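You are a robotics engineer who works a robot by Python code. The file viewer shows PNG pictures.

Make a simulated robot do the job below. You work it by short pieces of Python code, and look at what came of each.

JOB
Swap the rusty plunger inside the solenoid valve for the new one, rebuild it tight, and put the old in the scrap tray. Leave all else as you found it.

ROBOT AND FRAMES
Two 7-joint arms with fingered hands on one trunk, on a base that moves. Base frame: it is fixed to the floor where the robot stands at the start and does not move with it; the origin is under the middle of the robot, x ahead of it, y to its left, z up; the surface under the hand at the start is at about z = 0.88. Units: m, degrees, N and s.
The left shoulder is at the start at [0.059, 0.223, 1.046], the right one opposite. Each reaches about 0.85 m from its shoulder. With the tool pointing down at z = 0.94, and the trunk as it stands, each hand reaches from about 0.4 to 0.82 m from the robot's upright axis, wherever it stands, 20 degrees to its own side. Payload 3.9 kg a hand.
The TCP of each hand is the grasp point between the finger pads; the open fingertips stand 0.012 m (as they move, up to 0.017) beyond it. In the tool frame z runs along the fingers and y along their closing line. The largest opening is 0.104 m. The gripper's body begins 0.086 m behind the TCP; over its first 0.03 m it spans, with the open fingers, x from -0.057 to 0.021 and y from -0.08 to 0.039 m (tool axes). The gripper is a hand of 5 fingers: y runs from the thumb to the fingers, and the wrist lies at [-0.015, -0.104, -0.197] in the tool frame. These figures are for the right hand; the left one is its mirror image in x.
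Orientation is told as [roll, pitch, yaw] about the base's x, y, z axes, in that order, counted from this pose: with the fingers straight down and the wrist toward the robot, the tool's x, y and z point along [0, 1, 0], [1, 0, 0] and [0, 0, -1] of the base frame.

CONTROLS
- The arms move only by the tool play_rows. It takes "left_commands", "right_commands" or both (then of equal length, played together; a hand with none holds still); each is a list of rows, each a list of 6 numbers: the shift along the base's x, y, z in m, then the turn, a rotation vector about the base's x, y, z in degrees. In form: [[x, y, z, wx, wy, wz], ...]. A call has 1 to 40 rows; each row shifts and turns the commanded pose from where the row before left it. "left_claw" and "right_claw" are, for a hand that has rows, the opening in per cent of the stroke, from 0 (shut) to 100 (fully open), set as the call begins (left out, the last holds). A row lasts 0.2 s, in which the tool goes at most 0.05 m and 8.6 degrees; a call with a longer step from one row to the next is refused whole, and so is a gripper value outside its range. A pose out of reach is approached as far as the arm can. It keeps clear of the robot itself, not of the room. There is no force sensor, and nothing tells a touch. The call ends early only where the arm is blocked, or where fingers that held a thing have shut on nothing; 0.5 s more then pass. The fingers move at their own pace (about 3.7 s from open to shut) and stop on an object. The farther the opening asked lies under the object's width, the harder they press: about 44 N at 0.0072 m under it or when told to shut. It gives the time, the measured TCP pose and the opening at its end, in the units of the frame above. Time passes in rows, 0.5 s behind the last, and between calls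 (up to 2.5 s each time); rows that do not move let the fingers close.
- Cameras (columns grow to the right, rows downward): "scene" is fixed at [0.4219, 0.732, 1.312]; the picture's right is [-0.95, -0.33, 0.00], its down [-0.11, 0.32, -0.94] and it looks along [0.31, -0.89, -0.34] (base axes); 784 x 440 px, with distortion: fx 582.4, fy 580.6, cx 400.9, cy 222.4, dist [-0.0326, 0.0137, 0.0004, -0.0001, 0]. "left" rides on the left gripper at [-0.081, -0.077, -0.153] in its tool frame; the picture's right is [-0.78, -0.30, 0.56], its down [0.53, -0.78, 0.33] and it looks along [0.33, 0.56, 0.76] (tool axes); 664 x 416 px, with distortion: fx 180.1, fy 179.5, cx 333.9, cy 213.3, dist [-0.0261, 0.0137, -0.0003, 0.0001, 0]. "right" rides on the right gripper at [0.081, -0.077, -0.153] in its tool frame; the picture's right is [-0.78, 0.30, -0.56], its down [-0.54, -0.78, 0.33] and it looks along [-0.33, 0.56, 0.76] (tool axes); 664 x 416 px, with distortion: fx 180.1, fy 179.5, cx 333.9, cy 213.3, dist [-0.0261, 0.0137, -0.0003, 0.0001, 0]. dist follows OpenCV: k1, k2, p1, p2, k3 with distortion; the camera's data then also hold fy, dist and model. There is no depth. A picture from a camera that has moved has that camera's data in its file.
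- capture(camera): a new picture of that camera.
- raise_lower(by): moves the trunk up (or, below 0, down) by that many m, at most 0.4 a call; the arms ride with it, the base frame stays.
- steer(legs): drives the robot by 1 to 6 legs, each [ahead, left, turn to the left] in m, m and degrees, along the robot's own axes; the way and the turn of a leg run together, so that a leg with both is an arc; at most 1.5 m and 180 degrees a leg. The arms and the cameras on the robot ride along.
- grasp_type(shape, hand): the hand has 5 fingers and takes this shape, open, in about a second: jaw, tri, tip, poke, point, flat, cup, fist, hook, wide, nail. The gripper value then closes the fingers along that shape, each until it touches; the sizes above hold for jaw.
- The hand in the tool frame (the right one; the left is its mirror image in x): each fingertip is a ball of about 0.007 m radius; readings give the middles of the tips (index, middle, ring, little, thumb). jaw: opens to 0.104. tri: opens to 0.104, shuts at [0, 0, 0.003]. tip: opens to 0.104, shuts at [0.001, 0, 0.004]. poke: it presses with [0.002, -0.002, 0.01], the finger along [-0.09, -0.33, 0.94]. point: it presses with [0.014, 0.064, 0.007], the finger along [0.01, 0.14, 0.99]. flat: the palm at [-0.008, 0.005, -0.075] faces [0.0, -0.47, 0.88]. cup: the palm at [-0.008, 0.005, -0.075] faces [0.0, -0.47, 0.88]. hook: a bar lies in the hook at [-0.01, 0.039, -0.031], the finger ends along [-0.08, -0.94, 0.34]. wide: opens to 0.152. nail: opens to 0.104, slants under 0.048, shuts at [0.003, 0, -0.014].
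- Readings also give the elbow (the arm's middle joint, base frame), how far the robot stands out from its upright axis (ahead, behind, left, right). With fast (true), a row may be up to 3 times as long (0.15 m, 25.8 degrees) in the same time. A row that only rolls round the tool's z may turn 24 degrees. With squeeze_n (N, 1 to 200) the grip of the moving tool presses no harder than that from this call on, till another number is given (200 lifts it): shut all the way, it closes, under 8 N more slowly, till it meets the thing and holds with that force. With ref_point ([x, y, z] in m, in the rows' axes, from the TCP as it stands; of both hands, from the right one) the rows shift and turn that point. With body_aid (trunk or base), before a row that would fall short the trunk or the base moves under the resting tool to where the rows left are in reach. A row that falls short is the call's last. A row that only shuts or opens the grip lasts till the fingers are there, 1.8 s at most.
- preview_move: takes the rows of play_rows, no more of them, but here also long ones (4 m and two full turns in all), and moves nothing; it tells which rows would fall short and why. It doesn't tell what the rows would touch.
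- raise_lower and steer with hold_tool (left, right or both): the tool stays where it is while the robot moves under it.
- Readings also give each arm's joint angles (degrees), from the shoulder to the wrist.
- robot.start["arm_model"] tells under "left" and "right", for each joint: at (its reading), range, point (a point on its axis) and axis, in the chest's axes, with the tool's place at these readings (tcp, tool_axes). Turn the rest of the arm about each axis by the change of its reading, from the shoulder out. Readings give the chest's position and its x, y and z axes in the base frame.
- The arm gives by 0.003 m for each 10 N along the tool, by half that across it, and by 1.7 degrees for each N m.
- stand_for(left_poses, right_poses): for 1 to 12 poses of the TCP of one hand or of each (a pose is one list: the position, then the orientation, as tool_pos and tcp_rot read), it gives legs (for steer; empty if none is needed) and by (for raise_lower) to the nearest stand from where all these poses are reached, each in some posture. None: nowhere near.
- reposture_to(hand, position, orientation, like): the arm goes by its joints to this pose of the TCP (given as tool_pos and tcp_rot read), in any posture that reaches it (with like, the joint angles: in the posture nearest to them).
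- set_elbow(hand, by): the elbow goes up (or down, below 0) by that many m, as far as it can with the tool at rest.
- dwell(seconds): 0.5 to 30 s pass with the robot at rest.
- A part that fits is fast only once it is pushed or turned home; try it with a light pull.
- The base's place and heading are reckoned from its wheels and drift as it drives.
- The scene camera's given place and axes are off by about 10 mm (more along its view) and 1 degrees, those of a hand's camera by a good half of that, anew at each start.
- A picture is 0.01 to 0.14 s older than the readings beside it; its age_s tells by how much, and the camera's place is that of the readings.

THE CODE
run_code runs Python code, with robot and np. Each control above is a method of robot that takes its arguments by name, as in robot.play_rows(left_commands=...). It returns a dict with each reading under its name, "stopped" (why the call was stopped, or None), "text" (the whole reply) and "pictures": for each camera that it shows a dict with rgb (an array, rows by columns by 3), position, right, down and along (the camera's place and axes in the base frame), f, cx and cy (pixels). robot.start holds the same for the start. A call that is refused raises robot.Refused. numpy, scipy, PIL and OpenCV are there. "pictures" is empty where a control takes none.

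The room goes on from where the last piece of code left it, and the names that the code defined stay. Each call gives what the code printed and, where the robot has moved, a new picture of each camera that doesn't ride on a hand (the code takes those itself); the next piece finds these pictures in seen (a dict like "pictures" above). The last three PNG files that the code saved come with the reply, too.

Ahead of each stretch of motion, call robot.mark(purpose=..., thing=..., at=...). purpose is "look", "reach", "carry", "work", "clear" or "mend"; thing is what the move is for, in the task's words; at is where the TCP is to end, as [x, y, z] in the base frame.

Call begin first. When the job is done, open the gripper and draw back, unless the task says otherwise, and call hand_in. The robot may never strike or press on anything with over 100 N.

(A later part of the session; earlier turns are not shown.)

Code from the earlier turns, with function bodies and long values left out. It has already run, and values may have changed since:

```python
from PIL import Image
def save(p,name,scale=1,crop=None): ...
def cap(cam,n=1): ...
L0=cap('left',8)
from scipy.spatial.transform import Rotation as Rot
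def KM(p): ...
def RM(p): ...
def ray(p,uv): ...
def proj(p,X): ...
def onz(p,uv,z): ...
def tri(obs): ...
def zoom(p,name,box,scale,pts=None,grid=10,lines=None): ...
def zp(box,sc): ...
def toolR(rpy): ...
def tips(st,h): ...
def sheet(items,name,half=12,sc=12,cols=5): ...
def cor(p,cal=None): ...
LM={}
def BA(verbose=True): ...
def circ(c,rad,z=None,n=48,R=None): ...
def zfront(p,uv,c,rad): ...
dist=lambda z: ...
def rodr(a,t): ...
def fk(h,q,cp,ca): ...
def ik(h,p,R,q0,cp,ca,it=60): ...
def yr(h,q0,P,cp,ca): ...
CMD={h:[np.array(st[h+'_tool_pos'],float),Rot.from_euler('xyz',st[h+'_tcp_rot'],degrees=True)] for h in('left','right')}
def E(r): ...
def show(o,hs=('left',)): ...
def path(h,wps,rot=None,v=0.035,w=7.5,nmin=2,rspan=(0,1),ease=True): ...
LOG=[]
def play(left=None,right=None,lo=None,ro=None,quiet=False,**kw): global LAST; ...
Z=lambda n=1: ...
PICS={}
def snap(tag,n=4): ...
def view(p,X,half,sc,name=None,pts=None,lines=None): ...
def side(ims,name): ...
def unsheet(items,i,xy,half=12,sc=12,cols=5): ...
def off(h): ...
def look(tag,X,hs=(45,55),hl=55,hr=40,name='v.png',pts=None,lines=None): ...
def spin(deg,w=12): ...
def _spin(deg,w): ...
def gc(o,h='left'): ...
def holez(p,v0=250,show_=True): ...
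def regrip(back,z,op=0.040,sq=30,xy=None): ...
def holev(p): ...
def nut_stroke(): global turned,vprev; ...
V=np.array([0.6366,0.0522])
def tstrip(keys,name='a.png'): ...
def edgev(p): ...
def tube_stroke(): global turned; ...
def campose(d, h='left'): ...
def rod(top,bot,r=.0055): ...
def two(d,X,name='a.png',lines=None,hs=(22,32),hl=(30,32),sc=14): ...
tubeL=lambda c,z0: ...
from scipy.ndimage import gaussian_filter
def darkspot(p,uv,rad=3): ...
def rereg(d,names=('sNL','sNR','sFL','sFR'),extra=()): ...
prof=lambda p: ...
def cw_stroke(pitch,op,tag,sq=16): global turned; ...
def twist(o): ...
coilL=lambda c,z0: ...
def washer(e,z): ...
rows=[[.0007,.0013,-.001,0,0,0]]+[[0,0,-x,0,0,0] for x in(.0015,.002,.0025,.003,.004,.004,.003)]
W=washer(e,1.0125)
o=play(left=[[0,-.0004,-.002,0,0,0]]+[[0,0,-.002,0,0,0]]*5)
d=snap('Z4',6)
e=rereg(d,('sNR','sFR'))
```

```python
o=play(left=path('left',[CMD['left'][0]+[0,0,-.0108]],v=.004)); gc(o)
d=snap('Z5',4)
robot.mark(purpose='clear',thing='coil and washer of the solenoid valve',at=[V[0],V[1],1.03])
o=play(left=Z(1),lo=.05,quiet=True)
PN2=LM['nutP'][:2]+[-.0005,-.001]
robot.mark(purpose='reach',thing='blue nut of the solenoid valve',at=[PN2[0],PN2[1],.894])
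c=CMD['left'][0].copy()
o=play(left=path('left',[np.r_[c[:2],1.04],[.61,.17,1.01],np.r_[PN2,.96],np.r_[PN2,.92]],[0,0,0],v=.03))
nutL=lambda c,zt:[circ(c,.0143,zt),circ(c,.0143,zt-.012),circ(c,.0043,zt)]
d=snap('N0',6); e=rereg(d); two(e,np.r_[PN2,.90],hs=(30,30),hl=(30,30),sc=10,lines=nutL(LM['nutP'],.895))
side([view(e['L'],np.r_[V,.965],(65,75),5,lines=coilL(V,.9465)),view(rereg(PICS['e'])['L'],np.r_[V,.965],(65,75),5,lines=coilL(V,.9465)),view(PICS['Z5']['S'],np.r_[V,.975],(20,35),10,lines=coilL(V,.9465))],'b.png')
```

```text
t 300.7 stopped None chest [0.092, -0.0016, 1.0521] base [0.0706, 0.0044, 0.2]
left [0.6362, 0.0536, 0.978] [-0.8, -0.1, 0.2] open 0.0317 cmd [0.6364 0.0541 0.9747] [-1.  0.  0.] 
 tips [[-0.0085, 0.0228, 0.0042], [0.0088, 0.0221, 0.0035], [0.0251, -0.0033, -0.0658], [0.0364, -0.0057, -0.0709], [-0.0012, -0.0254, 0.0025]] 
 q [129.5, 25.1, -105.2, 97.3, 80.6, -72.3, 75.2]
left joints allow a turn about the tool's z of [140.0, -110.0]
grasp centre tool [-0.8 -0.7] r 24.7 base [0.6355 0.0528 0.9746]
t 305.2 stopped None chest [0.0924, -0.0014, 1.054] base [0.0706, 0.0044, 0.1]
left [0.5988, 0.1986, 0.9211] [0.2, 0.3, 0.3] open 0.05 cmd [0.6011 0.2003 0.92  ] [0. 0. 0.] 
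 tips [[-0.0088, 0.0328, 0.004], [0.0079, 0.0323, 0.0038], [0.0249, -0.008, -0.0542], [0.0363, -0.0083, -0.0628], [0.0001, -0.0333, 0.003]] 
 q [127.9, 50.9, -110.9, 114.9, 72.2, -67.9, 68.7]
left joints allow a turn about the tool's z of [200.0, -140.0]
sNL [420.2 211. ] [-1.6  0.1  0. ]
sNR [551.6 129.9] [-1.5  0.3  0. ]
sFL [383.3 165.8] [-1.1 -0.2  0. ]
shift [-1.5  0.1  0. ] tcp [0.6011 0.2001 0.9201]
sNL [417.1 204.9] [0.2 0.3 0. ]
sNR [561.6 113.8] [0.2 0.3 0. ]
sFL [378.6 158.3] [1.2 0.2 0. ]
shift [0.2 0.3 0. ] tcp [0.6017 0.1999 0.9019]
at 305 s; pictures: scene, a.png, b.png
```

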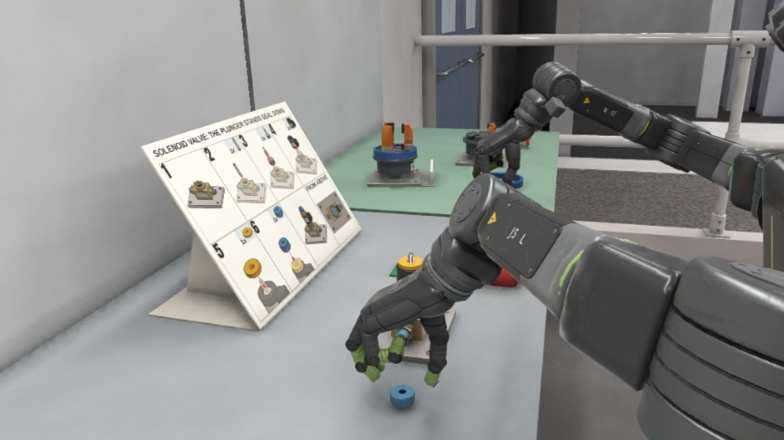

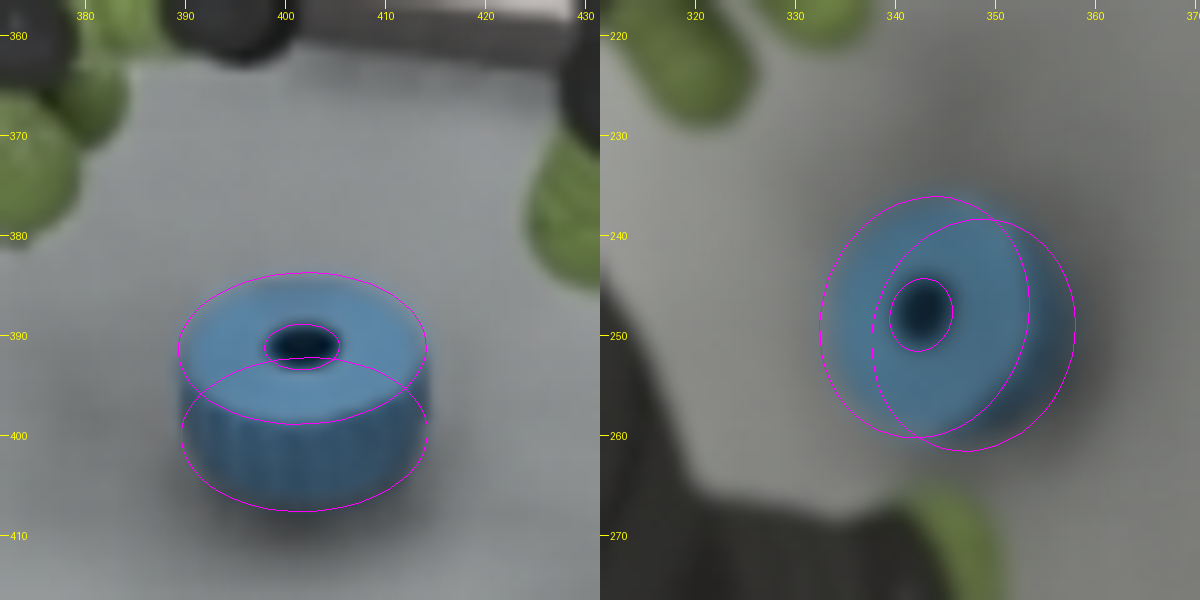

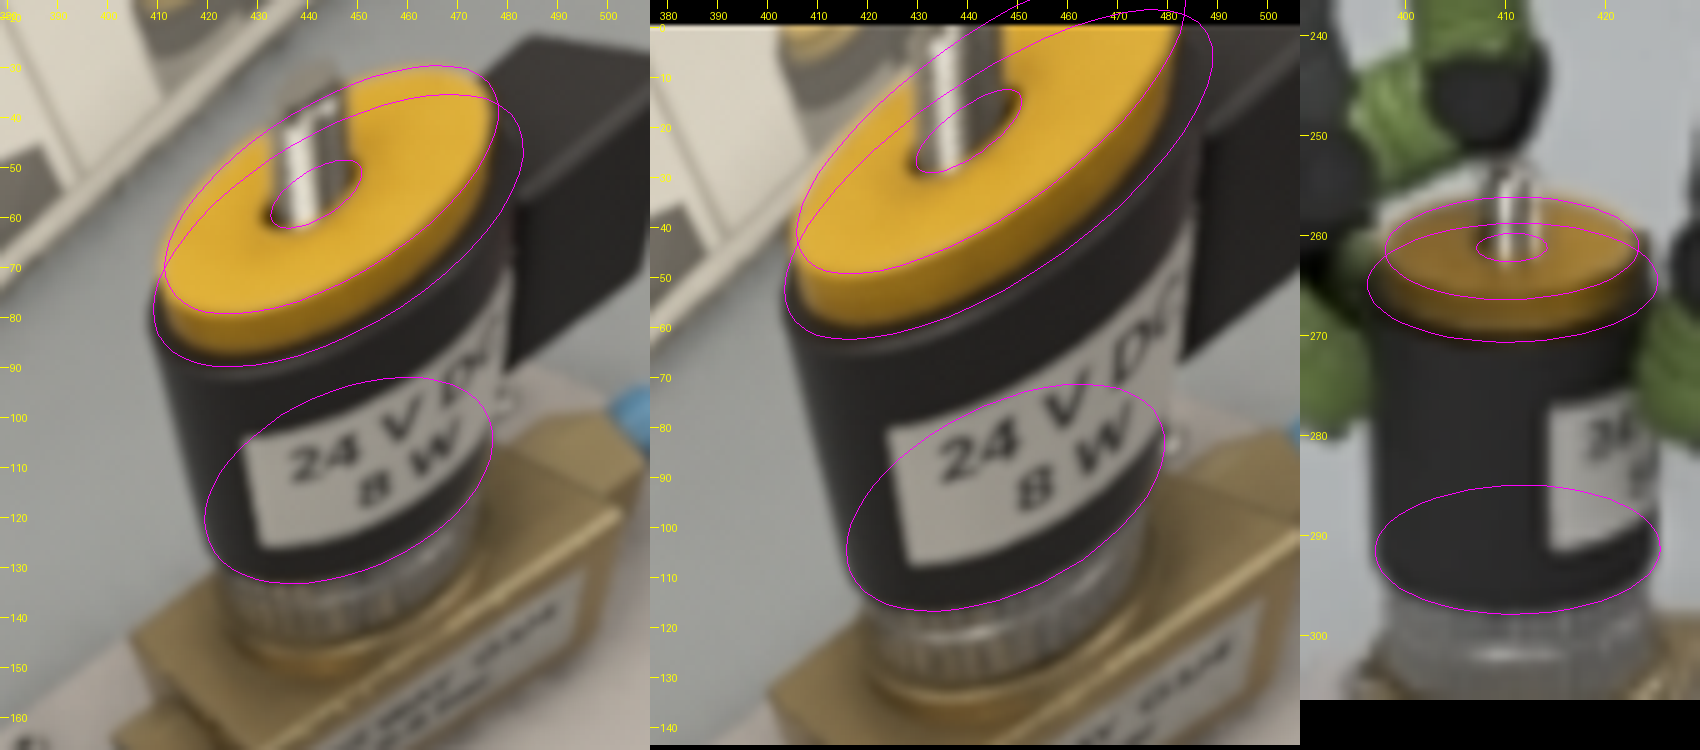

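```python
o=play(left=path('left',[np.r_[PN2+[0,.0005],.894]],v=.009),lo=.038,quiet=True); print(o['left_tool_pos'])
o=play(left=Z(1),lo=0,squeeze_n=14); gc(o)
d=snap('N1',4); e=rereg(d); two(e,np.r_[PN2,.895],'b.png',hs=(30,30),hl=(30,30),sc=9,lines=nutL(LM['nutP'],.895))
robot.mark(purpose='carry',thing='blue nut of the solenoid valve',at=[V[0],V[1],1.01])
c=CMD['left'][0].copy(); VT=c[:2]+(V-LM['nutP'][:2]); print(VT)
o=play(left=path('left',[c+[0,0,.05],[.62,.12,1.03],np.r_[VT,1.038],np.r_[VT,1.0215]],20,v=.026)); gc(o)
d=snap('N2',6); e=rereg(d,('sNR','sFR')); W=washer(e,1.0225)
two(e,np.r_[V,1.005],hs=(25,30),hl=(36,30),sc=13,lines=nutL(V,W[2])+coilL(V,.9465)[2:])
```

```text
[0.5996, 0.2013, 0.8936]
t 308.3 stopped None chest [0.0923, -0.0014, 1.0539] base [0.0706, 0.0044, 0.1]
left [0.5996, 0.2013, 0.8936] [0.2, 0.4, 0.2] open 0.0213 cmd [0.6011 0.2008 0.894 ] [0. 0. 0.] 
 tips [[-0.0085, 0.0163, 0.0037], [0.0087, 0.015, 0.0034], [0.0254, -0.0068, -0.0597], [0.0362, -0.0065, -0.0654], [0.0003, -0.0187, 0.0028]] 
 q [124.8, 51.4, -111.9, 116.0, 68.1, -66.3, 70.8]
left joints allow a turn about the tool's z of [210.0, -140.0]
grasp centre tool [-1.1 -0.4] r 18.3 base [0.5991 0.2002 0.8903]
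sNL [416.4 199.8] [-1.6  0.6  0. ]
sFL [376.8 152.3] [-1.2  0.7  0. ]
sFR [479.3  70. ] [-2.4  1.4  0. ]
shift [-1.6  0.7  0. ] tcp [0.6003 0.2011 0.8951]
[0.6361 0.0517]
t 311.2 stopped None chest [0.0933, -0.0023, 1.0523] base [0.0706, 0.0044, 0.1]
left [0.6358, 0.0506, 1.0216] [-0.2, -0.2, 20.1] open 0.0198 cmd [0.6361 0.0517 1.0215] [ 0.  0. 20.] 
 tips [[-0.0085, 0.0163, 0.0037], [0.0087, 0.015, 0.0034], [0.0245, -0.0051, -0.0651], [0.0367, -0.0056, -0.0695], [0.0004, -0.0203, 0.0032]] 
 q [133.8, 17.5, -104.3, 89.4, 85.0, -86.5, 89.2]
left joints allow a turn about the tool's z of [150.0, -80.0]
grasp centre tool [-1.2 -1.3] r 19.1 base [0.635  0.049  1.0182]
sNR [418.4 281.1] [ 0.7 -0.1  0. ]
sFR [406.4 230. ] [ 1.2 -0.2  0. ]
shift [ 1.  -0.2  0. ] tcp [0.6376 0.0512 1.0221]
[411.3 238.8] [332.4 243.8] [0.6359 0.0505 1.0234] [0.0002, 0.0002] [-0.7 -1.7]
at 311 s; pictures: scene, b.png, a.png
```

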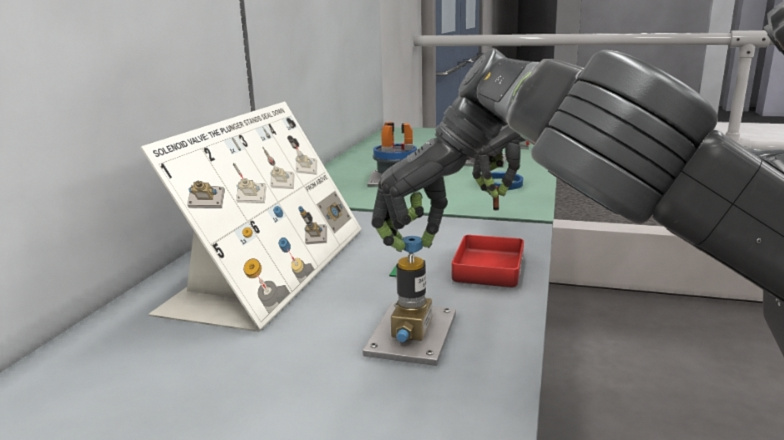

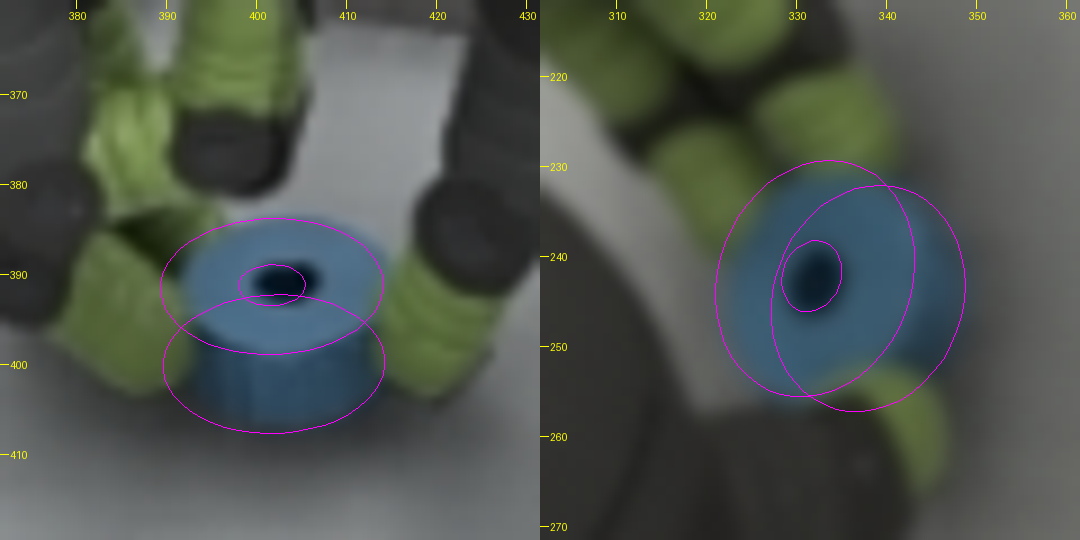

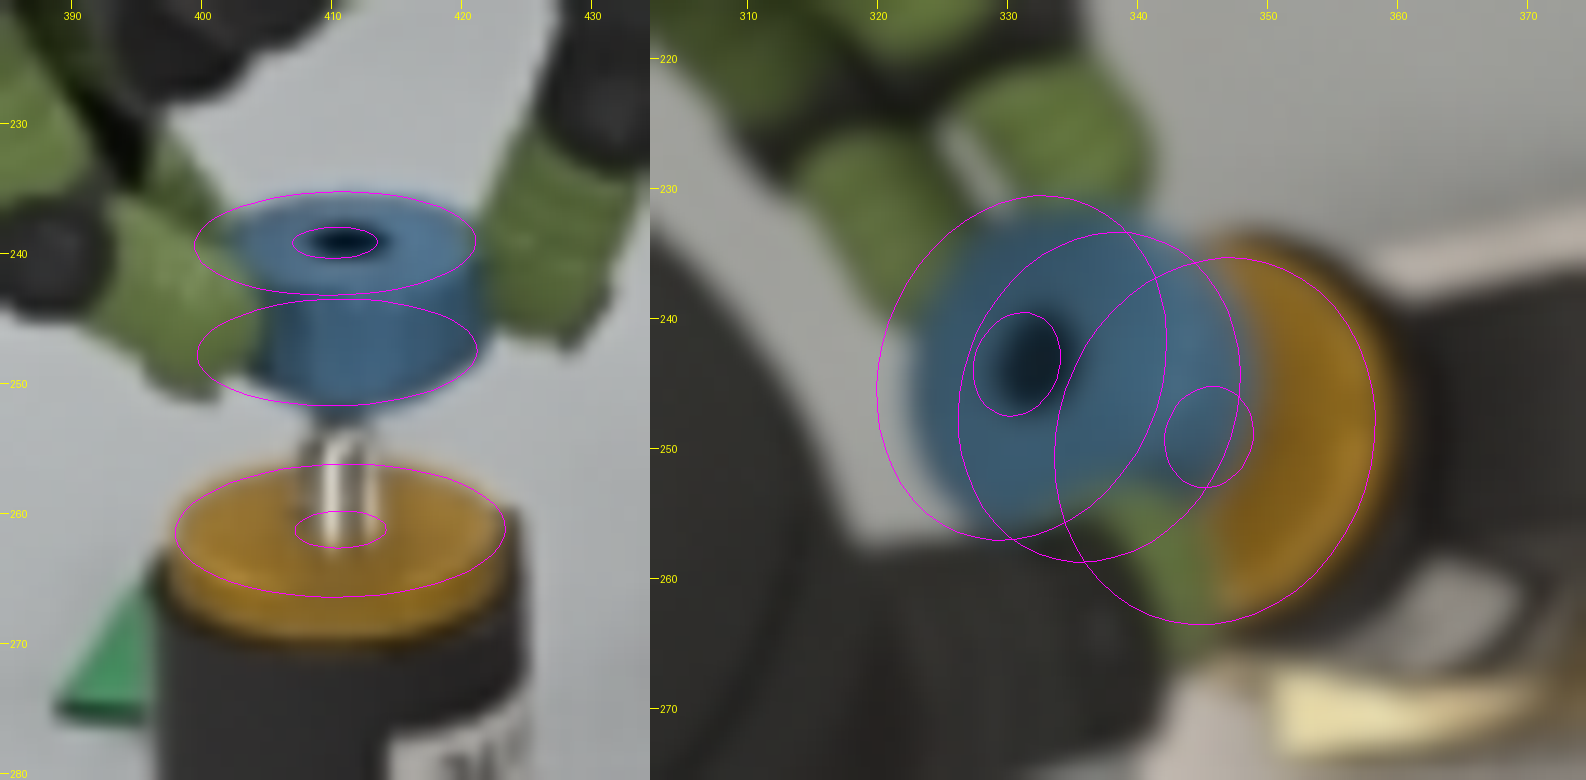

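```python
def nutpos(e,z):
    a=darkspot(e['S'],proj(cor(e['S']),np.r_[V,z])[0],4); b=darkspot(e['L'],proj(cor(e['L']),np.r_[V,z])[0],4)
    W,er=tri([(cor(e['S']),a),(cor(e['L']),b)]); print(np.round(a,2),np.round(b,1),W.round(4),er,((W[:2]-V)*1000).round(1)); return W
o=play(left=[[.0006,.0012,-.002,0,0,0],[.0004,.0007,-.0015,0,0,0]]); gc(o)
d=snap('N3',6); e=rereg(d,('sNR','sFR')); W=nutpos(e,1.02)
two(e,np.r_[V,1.005],hs=(25,30),hl=(36,30),sc=13,lines=nutL(V,W[2])+coilL(V,.9465)[2:])
```

```text
t 312.1 stopped None chest [0.0934, -0.0025, 1.0523] base [0.0706, 0.0044, 0.1]
left [0.6371, 0.0519, 1.0173] [-0.2, -0.1, 20.0] open 0.0198 cmd [0.6371 0.0536 1.018 ] [ 0.  0. 20.] 
 tips [[-0.0085, 0.0163, 0.0037], [0.0087, 0.015, 0.0034], [0.0245, -0.0051, -0.0651], [0.0367, -0.0056, -0.0695], [0.0004, -0.0203, 0.0032]] 
 q [133.5, 17.8, -104.5, 89.7, 84.6, -86.2, 89.2]
left joints allow a turn about the tool's z of [150.0, -80.0]
grasp centre tool [-1.2 -1.3] r 19.1 base [0.6363 0.0503 1.0139]
sNR [419.7 281.7] [-0.5  1.1  0. ]
sFR [406.9 229.8] [-0.   0.3  0. ]
shift [-0.3  0.7  0. ] tcp [0.6377 0.0529 1.0183]
[410.46 241.97] [332.4 243.7] [0.6366 0.0521 1.0194] [0.0001, 0.0001] [-0.  -0.1]
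at 312 s; pictures: scene, a.png
```

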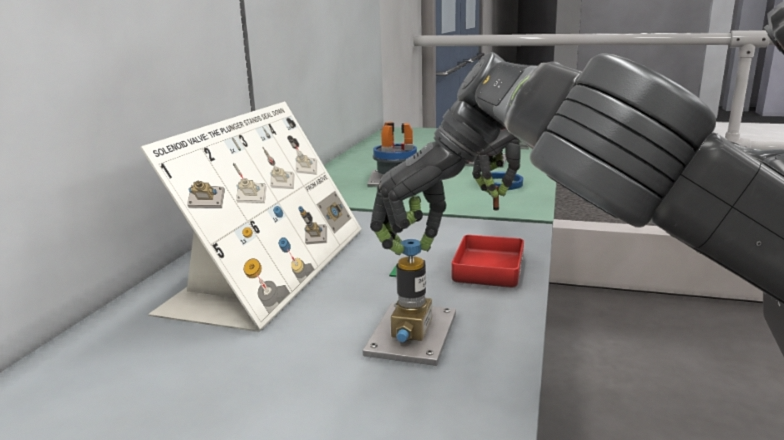

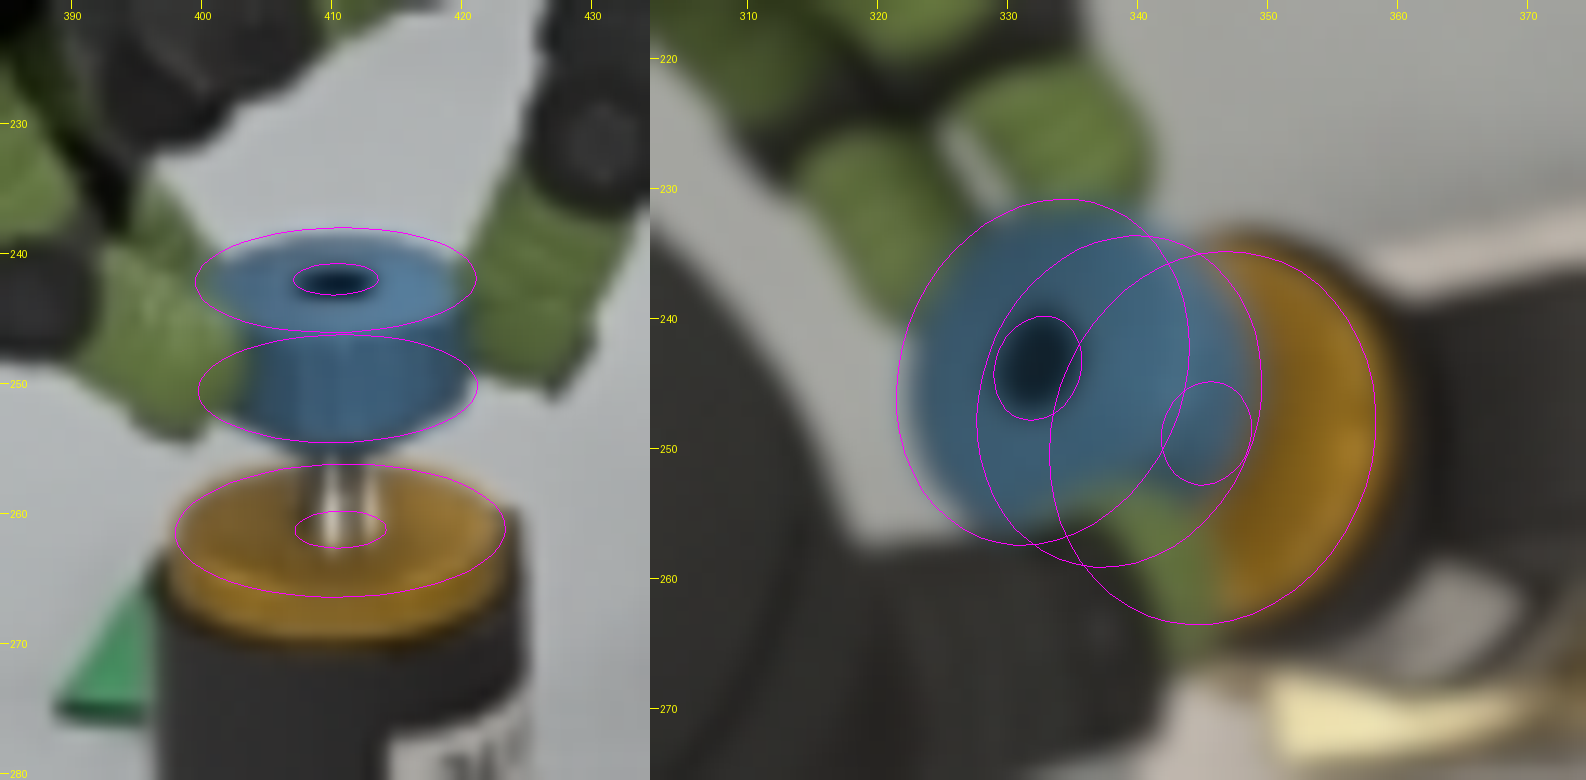

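```python
o=play(left=[[0,0,-.0018,0,0,0]]*5); gc(o)
d=snap('N4',6); e=rereg(d,('sNR','sFR')); W=nutpos(e,1.0115)
two(e,np.r_[V,1.0],hs=(25,30),hl=(36,30),sc=13,lines=nutL(V,1.0112))
for sg in (1,-1):
    print(robot.preview_move(left_commands=[[0,0,0,0,0,10*sg]]*18)['text'][:150])
```

```text
t 313.5 stopped None chest [0.093, -0.0026, 1.0523] base [0.0706, 0.0044, 0.1]
left [0.6381, 0.0525, 1.0104] [-0.1, -0.1, 20.1] open 0.0201 cmd [0.6371 0.0536 1.009 ] [ 0.  0. 20.] 
 tips [[-0.0085, 0.0163, 0.0037], [0.0087, 0.015, 0.0034], [0.0245, -0.0051, -0.0651], [0.0367, -0.0056, -0.0695], [0.0008, -0.0198, 0.0031]] 
 q [132.7, 17.9, -104.8, 90.2, 83.8, -85.7, 90.0]
left joints allow a turn about the tool's z of [150.0, -80.0]
grasp centre tool [-1.2 -1.1] r 18.8 base [0.6375 0.051  1.007 ]
sNR [418.4 282. ] [-0.3  0.8  0. ]
sFR [406.  228.7] [-0.1  0.9  0. ]
shift [-0.2  0.8  0. ] tcp [0.6384 0.0532 1.0107]
[410.74 247.41] [332.5 244.3] [0.6366 0.0518 1.0115] [0.0003, 0.0003] [-0.  -0.4]
left hand would fall short: row 10, 11, 12, 13, 14, 15, 16, 17, 18 (row 10: joint 3, 6 at its end (1 is at the shoulder); short by 0.003 m and 12.0 de
left hand would fall short: row 17, 18 (row 17: joint 6 at its end (1 is at the shoulder); short by 0.0 m and 10.0 degrees; no clear posture reaches t
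at 313 s; pictures: scene, a.png
```

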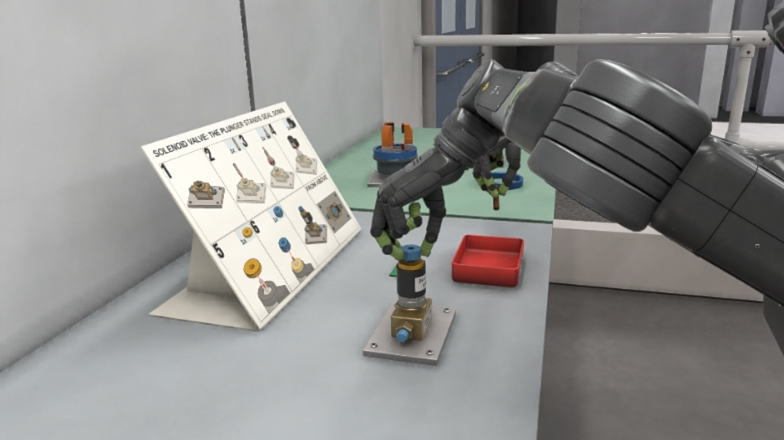

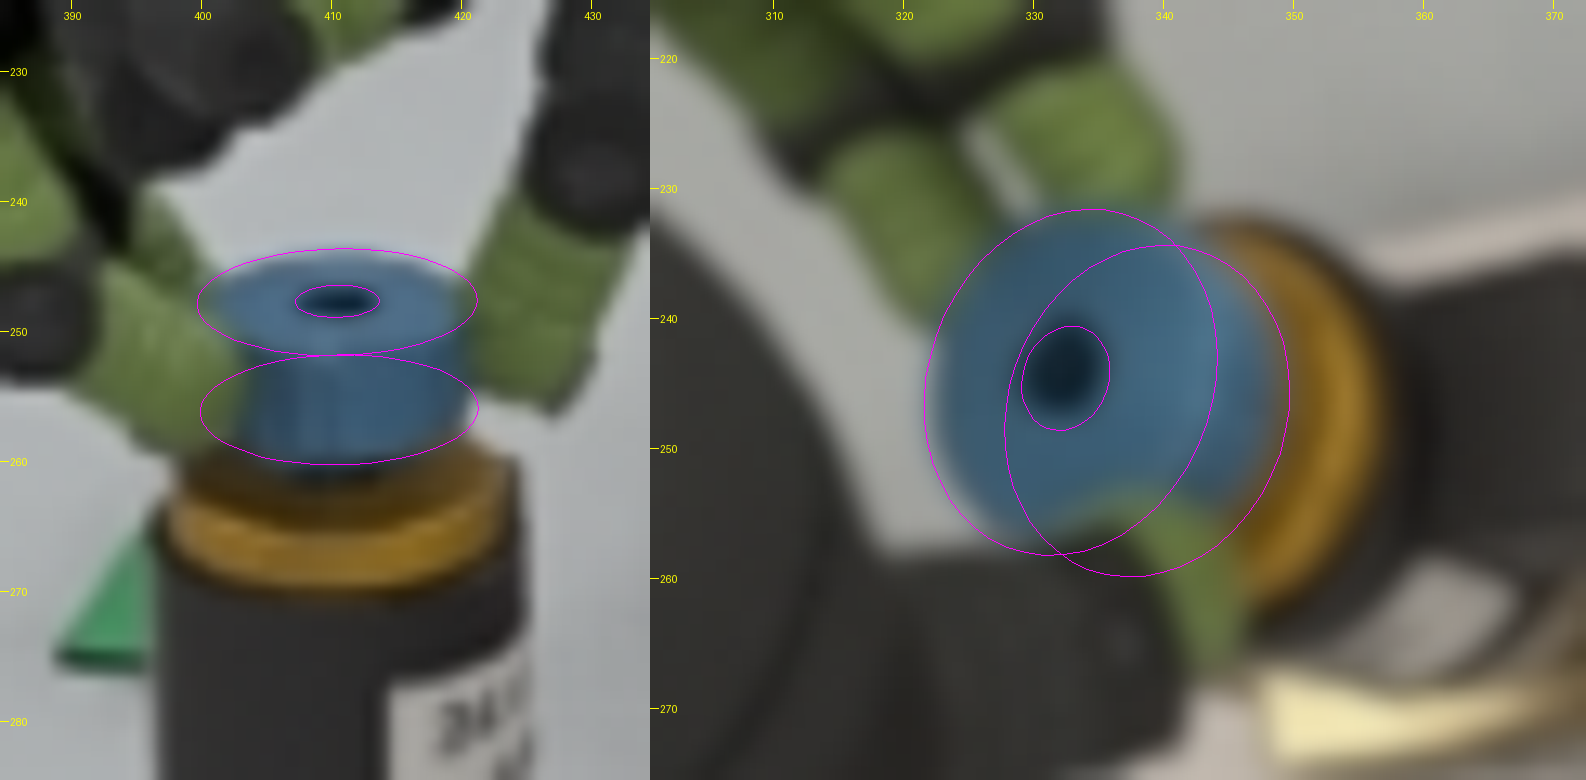

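```python
robot.mark(purpose='work',thing='blue nut of the solenoid valve',at=[V[0],V[1],1.006])
r_=spin(-140,8.4); r_[0,2]=-.0008
o=play(left=r_,ref_point=[-.0007,-.0014,0]); gc(o); turned=140
d=snap('N5',4); e=rereg(d,('sNL','sFL'))
two(e,np.r_[V,1.0],hs=(25,30),hl=(36,30),sc=10,lines=nutL(V,1.0107)); print(holev(d['S']))
```

```text
t 317.7 stopped None chest [0.0914, -0.0026, 1.0538] base [0.0706, 0.0044, 0.2]
left [0.6372, 0.0507, 1.0089] [-0.3, 0.0, -119.8] open 0.0209 cmd [0.6368 0.0507 1.0082] [   0.    0. -120.] 
 tips [[-0.0084, 0.015, 0.0035], [0.0091, 0.0147, 0.0027], [0.0245, -0.0051, -0.0651], [0.0367, -0.0056, -0.0695], [-0.0001, -0.0206, 0.0017]] 
 q [110.8, 12.3, -77.1, 44.2, 124.8, -102.9, -76.5]
left joints allow a turn about the tool's z of [10.0, -220.0]
grasp centre tool [ 0.1 -1.8] r 18.8 base [0.6381 0.0522 1.0063]
sNL [421.3 257.6] [ 0.6 -0.7  0. ]
sFL [394.  306.4] [ 0.7 -1.3  0. ]
shift [ 0.7 -1.   0. ] tcp [0.6374 0.0509 1.0091]
248.05244755244755
at 318 s; pictures: scene, a.png
```

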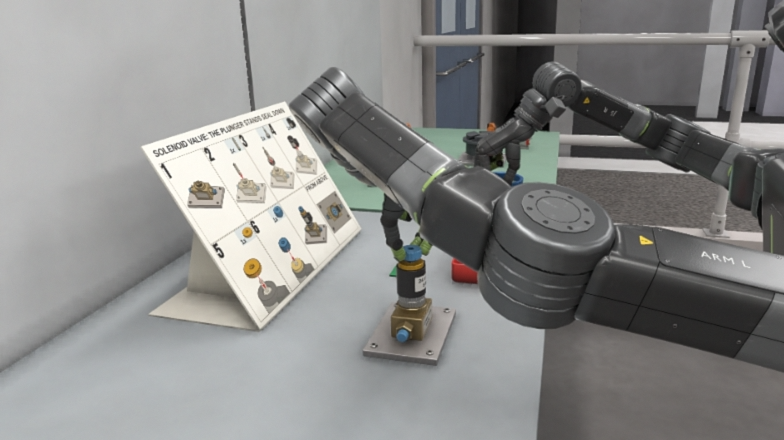

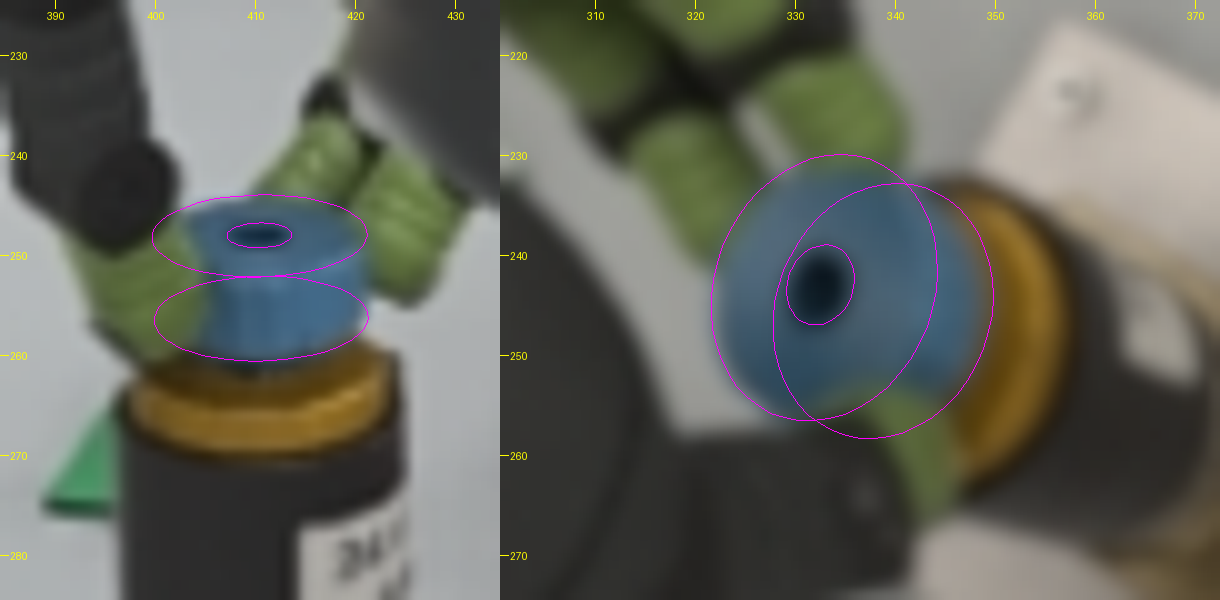

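```python
vprev=holev(d['S'])
def back(deg):
    play(left=Z(1),lo=.036,quiet=True)
    r_=spin(deg,20); r_[0,:3]=np.array([.6364,.0519,1.0062+max(0,1080-turned)/360*.00125])-CMD['left'][0]
    return play(left=r_,quiet=True)
for k in range(4):
    o=back(210)
    if o['stopped']: break
    o=play(left=Z(1),lo=0,squeeze_n=16,quiet=True); gc(o)
    r_=spin(-210,14); r_[0,2]=-.0007
    o=play(left=r_,quiet=True); turned+=210; lag,tw=twist(o)
    d=snap('K%d'%turned); v=holev(d['S']); print('v',round(v,2))
    if o['stopped'] or v-vprev<.15 or tw>5: break
    vprev=v
two(d,np.r_[V,1.0],hs=(25,30),hl=(36,30),sc=10,lines=nutL(V,1.0075))
```

```text
grasp centre tool [-0.3  1.4] r 18.0 base [0.6373 0.0511 1.0066]
turned 350 yaw -120 lag 0.5 twist 0.2 [[-9.0, 17.1, 3.8], [9.8, 16.3, 3.9], [0.2, -16.6, 2.4]] None
v 248.64
grasp centre tool [-1.5  0. ] r 18.3 base [0.6374 0.051  1.0058]
turned 560 yaw -120 lag 0.4 twist 1.8 [[-7.6, 16.0, 4.3], [10.2, 15.0, 3.4], [-0.5, -18.2, 3.0]] None
v 249.15
grasp centre tool [ 0.2 -0.8] r 18.7 base [0.6362 0.0505 1.0042]
turned 770 yaw -120 lag 0.2 twist -0.3 [[-9.1, 15.4, 4.4], [8.7, 15.8, 3.6], [0.1, -17.7, 2.7]] None
v 249.66
grasp centre tool [-0.4 -0.3] r 18.6 base [0.638  0.0512 1.0038]
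turned 980 yaw -120 lag 0.7 twist -0.3 [[-8.8, 16.3, 3.8], [8.7, 16.0, 4.4], [0.2, -18.5, 2.8]] None
v 250.37
at 359 s; pictures: scene, a.png
```

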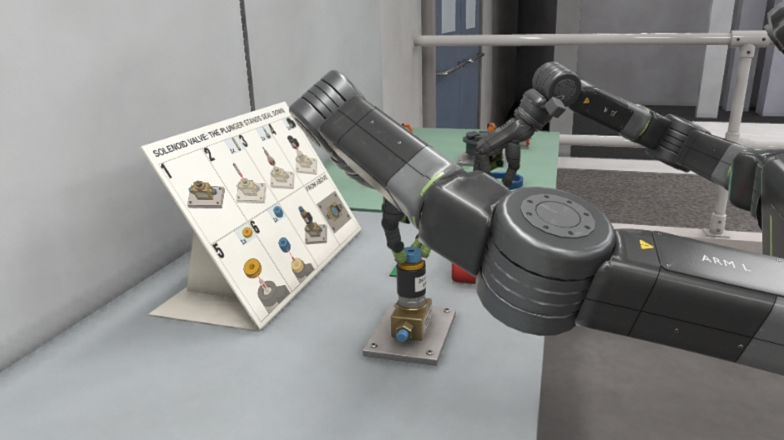

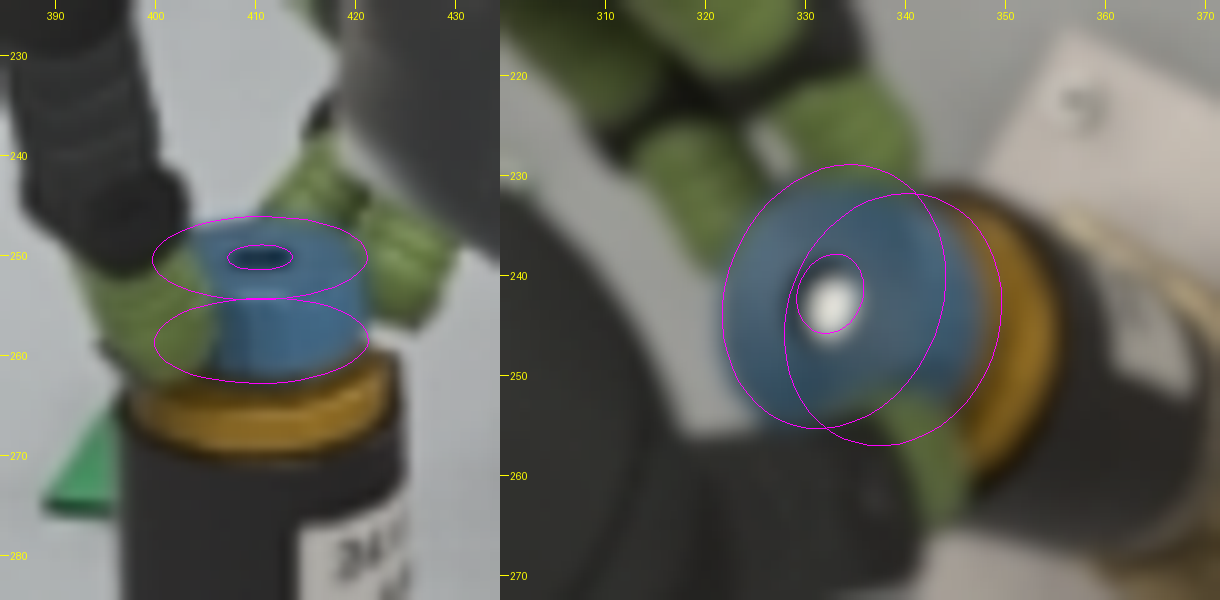

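```python
o=back(140)
o=play(left=[[0,0,-.0005,0,0,0]],quiet=True) if False else o
o=play(left=Z(1),lo=0,squeeze_n=30,quiet=True); gc(o); lag0,tw0=twist(o)
for a in (88,14,12,12):
    o=play(left=spin(-a,10 if a>20 else 7),quiet=True); turned+=a; lag,tw=twist(o); d=snap('KU%d'%turned)
    if o['stopped'] or lag>1.3 or tw-tw0>5: break
two(d,np.r_[V,1.0],hs=(25,30),hl=(36,30),sc=10,lines=nutL(V,1.0075))
```

```text
grasp centre tool [0.1 1. ] r 18.3 base [0.6369 0.0527 1.0024]
turned 980 yaw 20 lag 0.8 twist -0.6 [[-9.2, 16.7, 3.7], [10.0, 16.3, 3.2], [1.0, -17.3, 3.0]] None
turned 1068 yaw -68 lag 0.6 twist 0.5 [[-10.2, 16.4, 3.2], [10.7, 14.8, 3.2], [-0.3, -17.4, 3.7]] None
turned 1082 yaw -82 lag 1.0 twist 4.6 [[-8.5, 17.0, 3.4], [11.1, 13.4, 3.3], [-3.3, -18.3, 2.2]] None
at 369 s; pictures: scene, a.png
```

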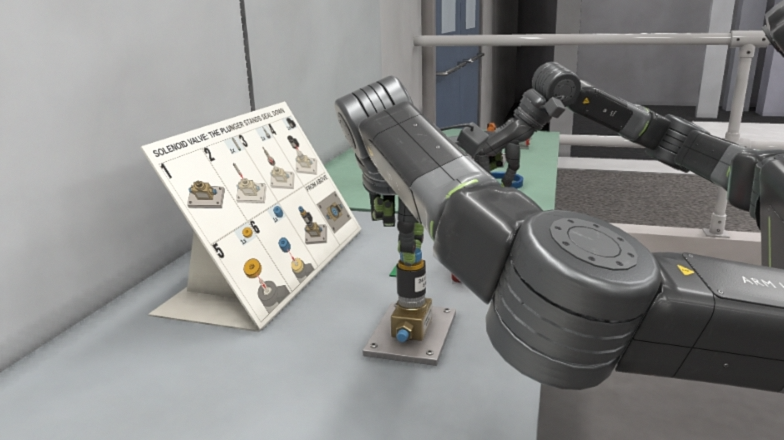

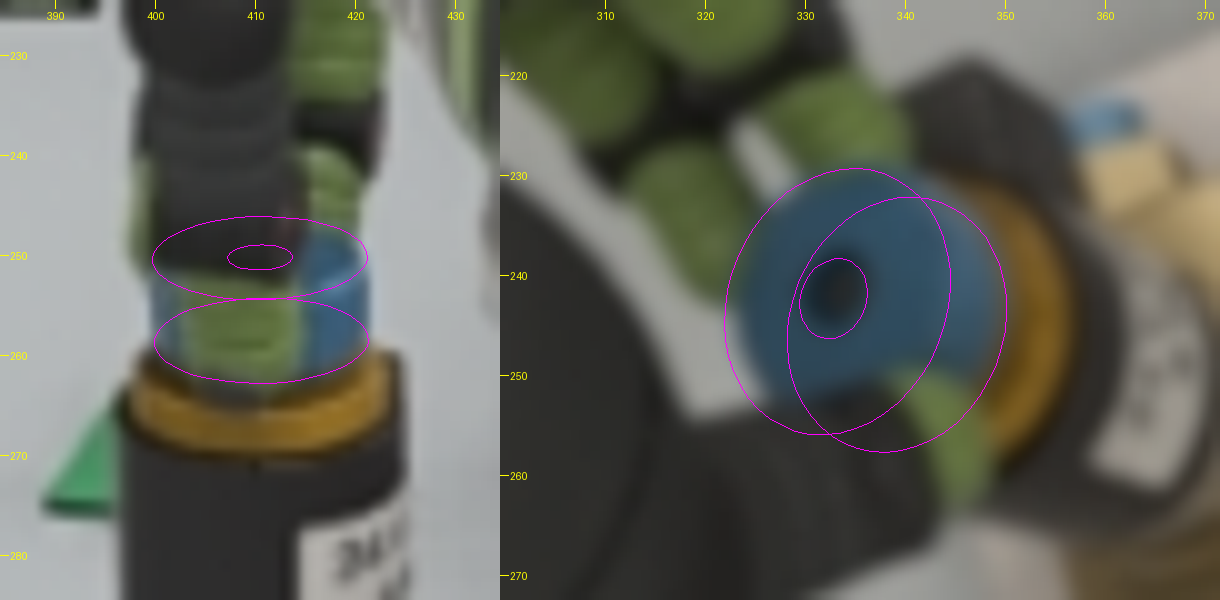

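```python
o=play(left=spin(-10,5),quiet=True); turned+=10; lag,tw=twist(o); gc(o); d=snap('KU%d'%turned)
two(d,np.r_[V,1.0],hs=(25,30),hl=(36,30),sc=10)
```

```text
turned 1092 yaw -92 lag 1.0 twist -6.2 [[-15.9, 11.6, 3.5], [7.0, 16.3, 3.1], [1.8, -17.4, 2.1]] None
grasp centre tool [-1.7  0.4] r 18.1 base [0.6362 0.0518 1.0037]
at 369 s; pictures: scene, a.png
```

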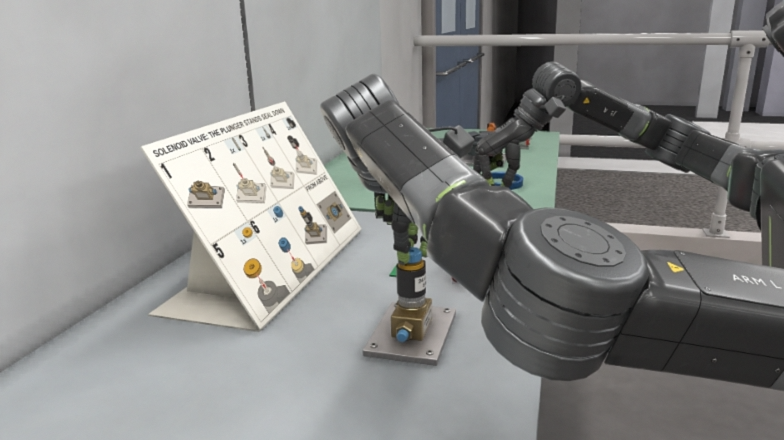

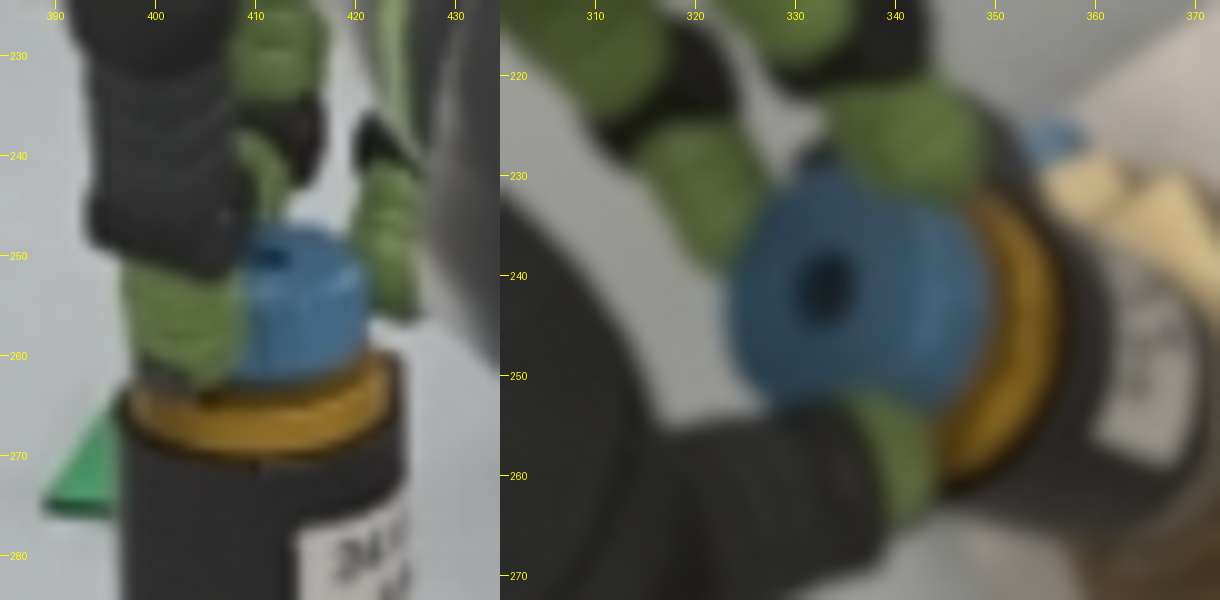

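```python
robot.mark(purpose='work',thing='blue nut of the solenoid valve',at=[V[0],V[1],1.006])
o=play(left=Z(1),lo=.036,quiet=True); twist(o)
o=play(left=Z(1),lo=0,squeeze_n=33,quiet=True); gc(o); lag0,tw0=twist(o); snap('KV0',8)
o=play(left=spin(-13,6),quiet=True); turned+=13; twist(o); gc(o); d=snap('KV1',8)
side([zoom(PICS[k]['S'],None,(394,240,428,274),13,grid=5) for k in ('KV0','KV1')]+[zoom(PICS[k]['L'],None,(312,220,360,268),9,grid=5) for k in ('KV0','KV1')],'a.png')
for k in ('KU1092','KV0','KV1'): print(PICS[k]['S']['rgb'][256:261,409:422,2].mean(0).round())
```

```text
turned 1092 yaw -92 lag 0.7 twist -1.1 [[-9.2, 24.9, 4.6], [7.4, 25.2, 3.9], [0.2, -26.2, 2.5]] None
grasp centre tool [2.2 1.7] r 17.4 base [0.6368 0.0517 1.0042]
turned 1092 yaw -92 lag 0.7 twist 0.5 [[-9.9, 14.2, 3.3], [10.2, 17.1, 3.0], [-0.4, -15.5, 3.2]] None
turned 1105 yaw -105 lag 1.0 twist 1.9 [[-11.2, 13.6, 3.9], [8.6, 17.2, 4.0], [-3.2, -16.6, 3.7]] None
grasp centre tool [1.4 0.8] r 18.0 base [0.6375 0.051  1.0023]
[ 88.  97. 106. 117. 121. 124. 130. 131. 131. 129. 124. 112. 103.]
[ 61.  64.  69.  81.  92.  98. 112. 120. 121. 122. 120. 112. 107.]
[ 64.  65.  84.  96. 102. 111. 121. 125. 127. 126. 121. 110. 102.]
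at 374 s; pictures: scene, a.png
```

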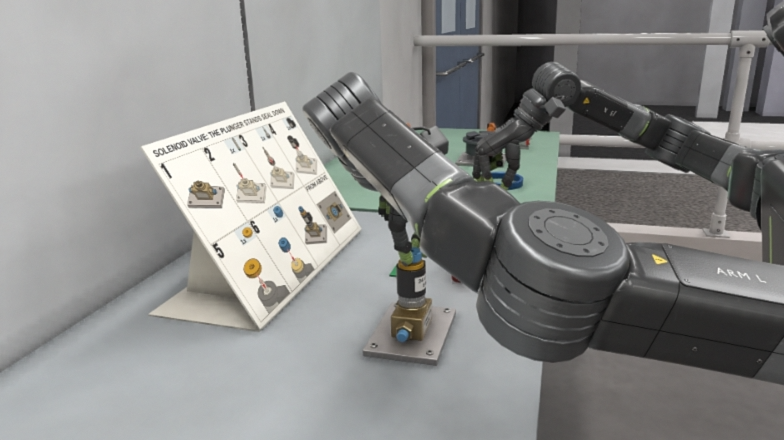

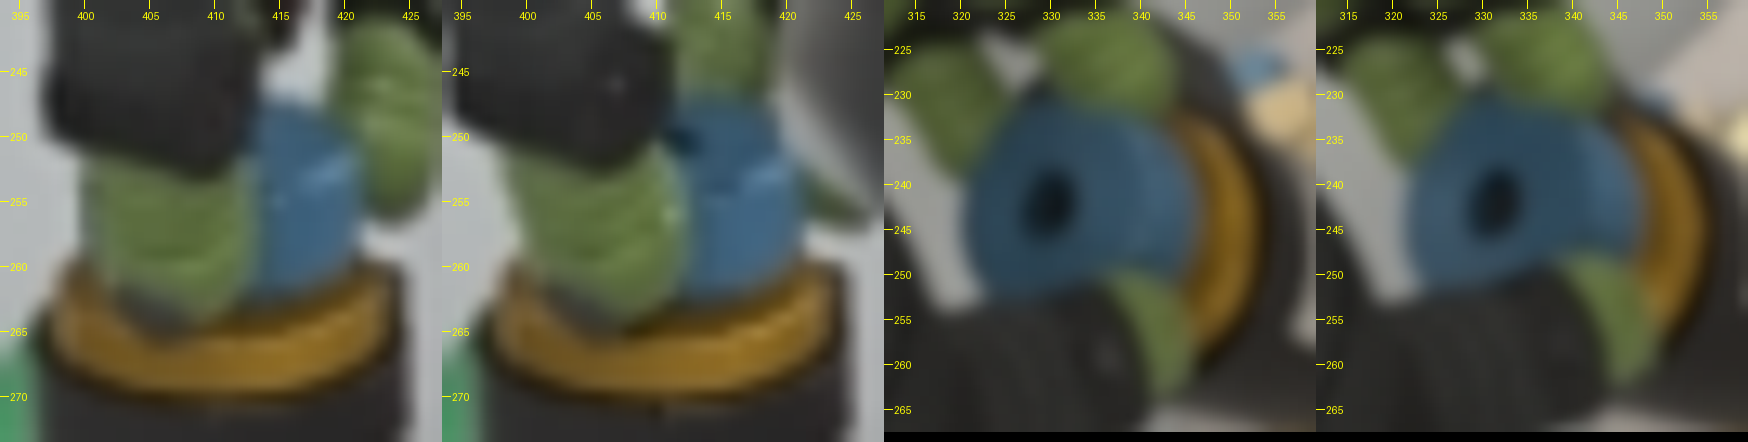

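```python
keys=['K770','K980','KU1068','KU1082','KU1092','KV0','KV1']
ims=[]
for k in keys:
    g=PICS[k]['S']['rgb'][...,1:].astype(float).mean(2); hp=g-gaussian_filter(g,(0,1.2))
    a=np.clip((g[246:265,404:424]-75)*4,0,255); b=np.clip(128+hp[246:265,404:424]*25,0,255)
    ims.append(Image.fromarray(np.vstack([a,b]).astype(np.uint8)).resize((240,456),Image.NEAREST).convert('RGB'))
    print(k,hp[256:260,411:421].mean(0).round(1))
side(ims,'a.png')
for o_ in LOG[-9:]: print(o_['t'],o_['left_tcp_rot'],o_['left_joint angles'])
def camyaw(k):
    p=PICS[k]['L']; M=RM(p).T@RM(L0); return Rot.from_matrix(M).as_euler('xyz',degrees=True).round(2)
for k in ['U1070','U1100','U1118','U1133','W0','W1','W2']+keys: print(k,camyaw(k))
```

```text
K770 [ -2.8   1.6   3.   -0.4  -0.4   1.2   1.5   0.7  -2.  -11.2]
K980 [ 0.6 -0.2  0.6  1.6  0.4  0.4  1.4  1.2 -0.8 -4.5]
KU1068 [ -0.4  -0.5  -1.2  -3.2  -1.5   6.9  -0.9  -0.7  -1.8 -12.2]
KU1082 [ -2.8  -1.9   1.7   6.6  -1.1  -4.7   1.6   1.5  -1.3 -12.7]
KU1092 [-2.2  2.4  0.4 -0.6  1.7  0.9  0.9  1.2  0.5 -5.1]
KV0 [ 0.8  2.4  1.4 -4.3  0.2  1.9  0.3  0.7  0.1 -5. ]
KV1 [ 5.1  4.  -3.4 -3.3  1.5  1.2  1.5  1.4  0.6 -4.8]
360.9 [0.0, 0.1, -119.4] [110.9, 13.1, -77.7, 45.6, 125.3, -101.9, -76.0]
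363.4 [0.0, 0.0, 20.9] [135.7, 16.9, -109.1, 90.6, 86.9, -82.9, 91.3]
364.9 [0.2, 0.1, 20.8] [135.7, 16.9, -109.1, 90.7, 86.9, -82.8, 91.3]
367.7 [0.4, 0.0, -67.4] [117.4, 30.8, -88.5, 80.5, 113.4, -66.9, -17.1]
368.5 [0.1, -0.3, -81.0] [113.9, 27.8, -83.9, 72.8, 118.9, -74.3, -34.3]
369.4 [0.5, -0.3, -91.0] [112.9, 25.2, -82.4, 67.2, 122.4, -79.8, -46.0]
371.0 [0.3, 0.1, -91.3] [112.9, 24.9, -82.5, 67.0, 122.6, -80.4, -46.0]
372.5 [0.1, 0.1, -91.3] [112.9, 25.0, -82.5, 67.0, 122.6, -80.6, -46.0]
373.7 [0.0, 0.1, -104.0] [111.5, 20.2, -79.9, 57.9, 124.9, -89.9, -59.8]
U1070 [ 0.17 -0.08 25.4 ]
U1100 [ 0.23  0.16 -4.45]
U1118 [  0.04   0.09 -21.92]
U1133 [  0.18  -0.43 -37.23]
W0 [-3.000e-02  4.000e-02 -3.761e+01]
W1 [  0.     0.11 -37.93]
W2 [  0.51   0.21 -50.91]
K770 [   0.14   -0.15 -119.76]
K980 [   0.27   -0.12 -119.34]
KU1068 [ 3.600e-01 -3.000e-02 -6.738e+01]
KU1082 [  0.25  -0.23 -81.  ]
KU1092 [  0.8   -0.3  -91.07]
KV0 [  0.23   0.17 -91.23]
KV1 [-1.0000e-02  1.0000e-01 -1.0403e+02]
at 374 s; pictures: a.png
```

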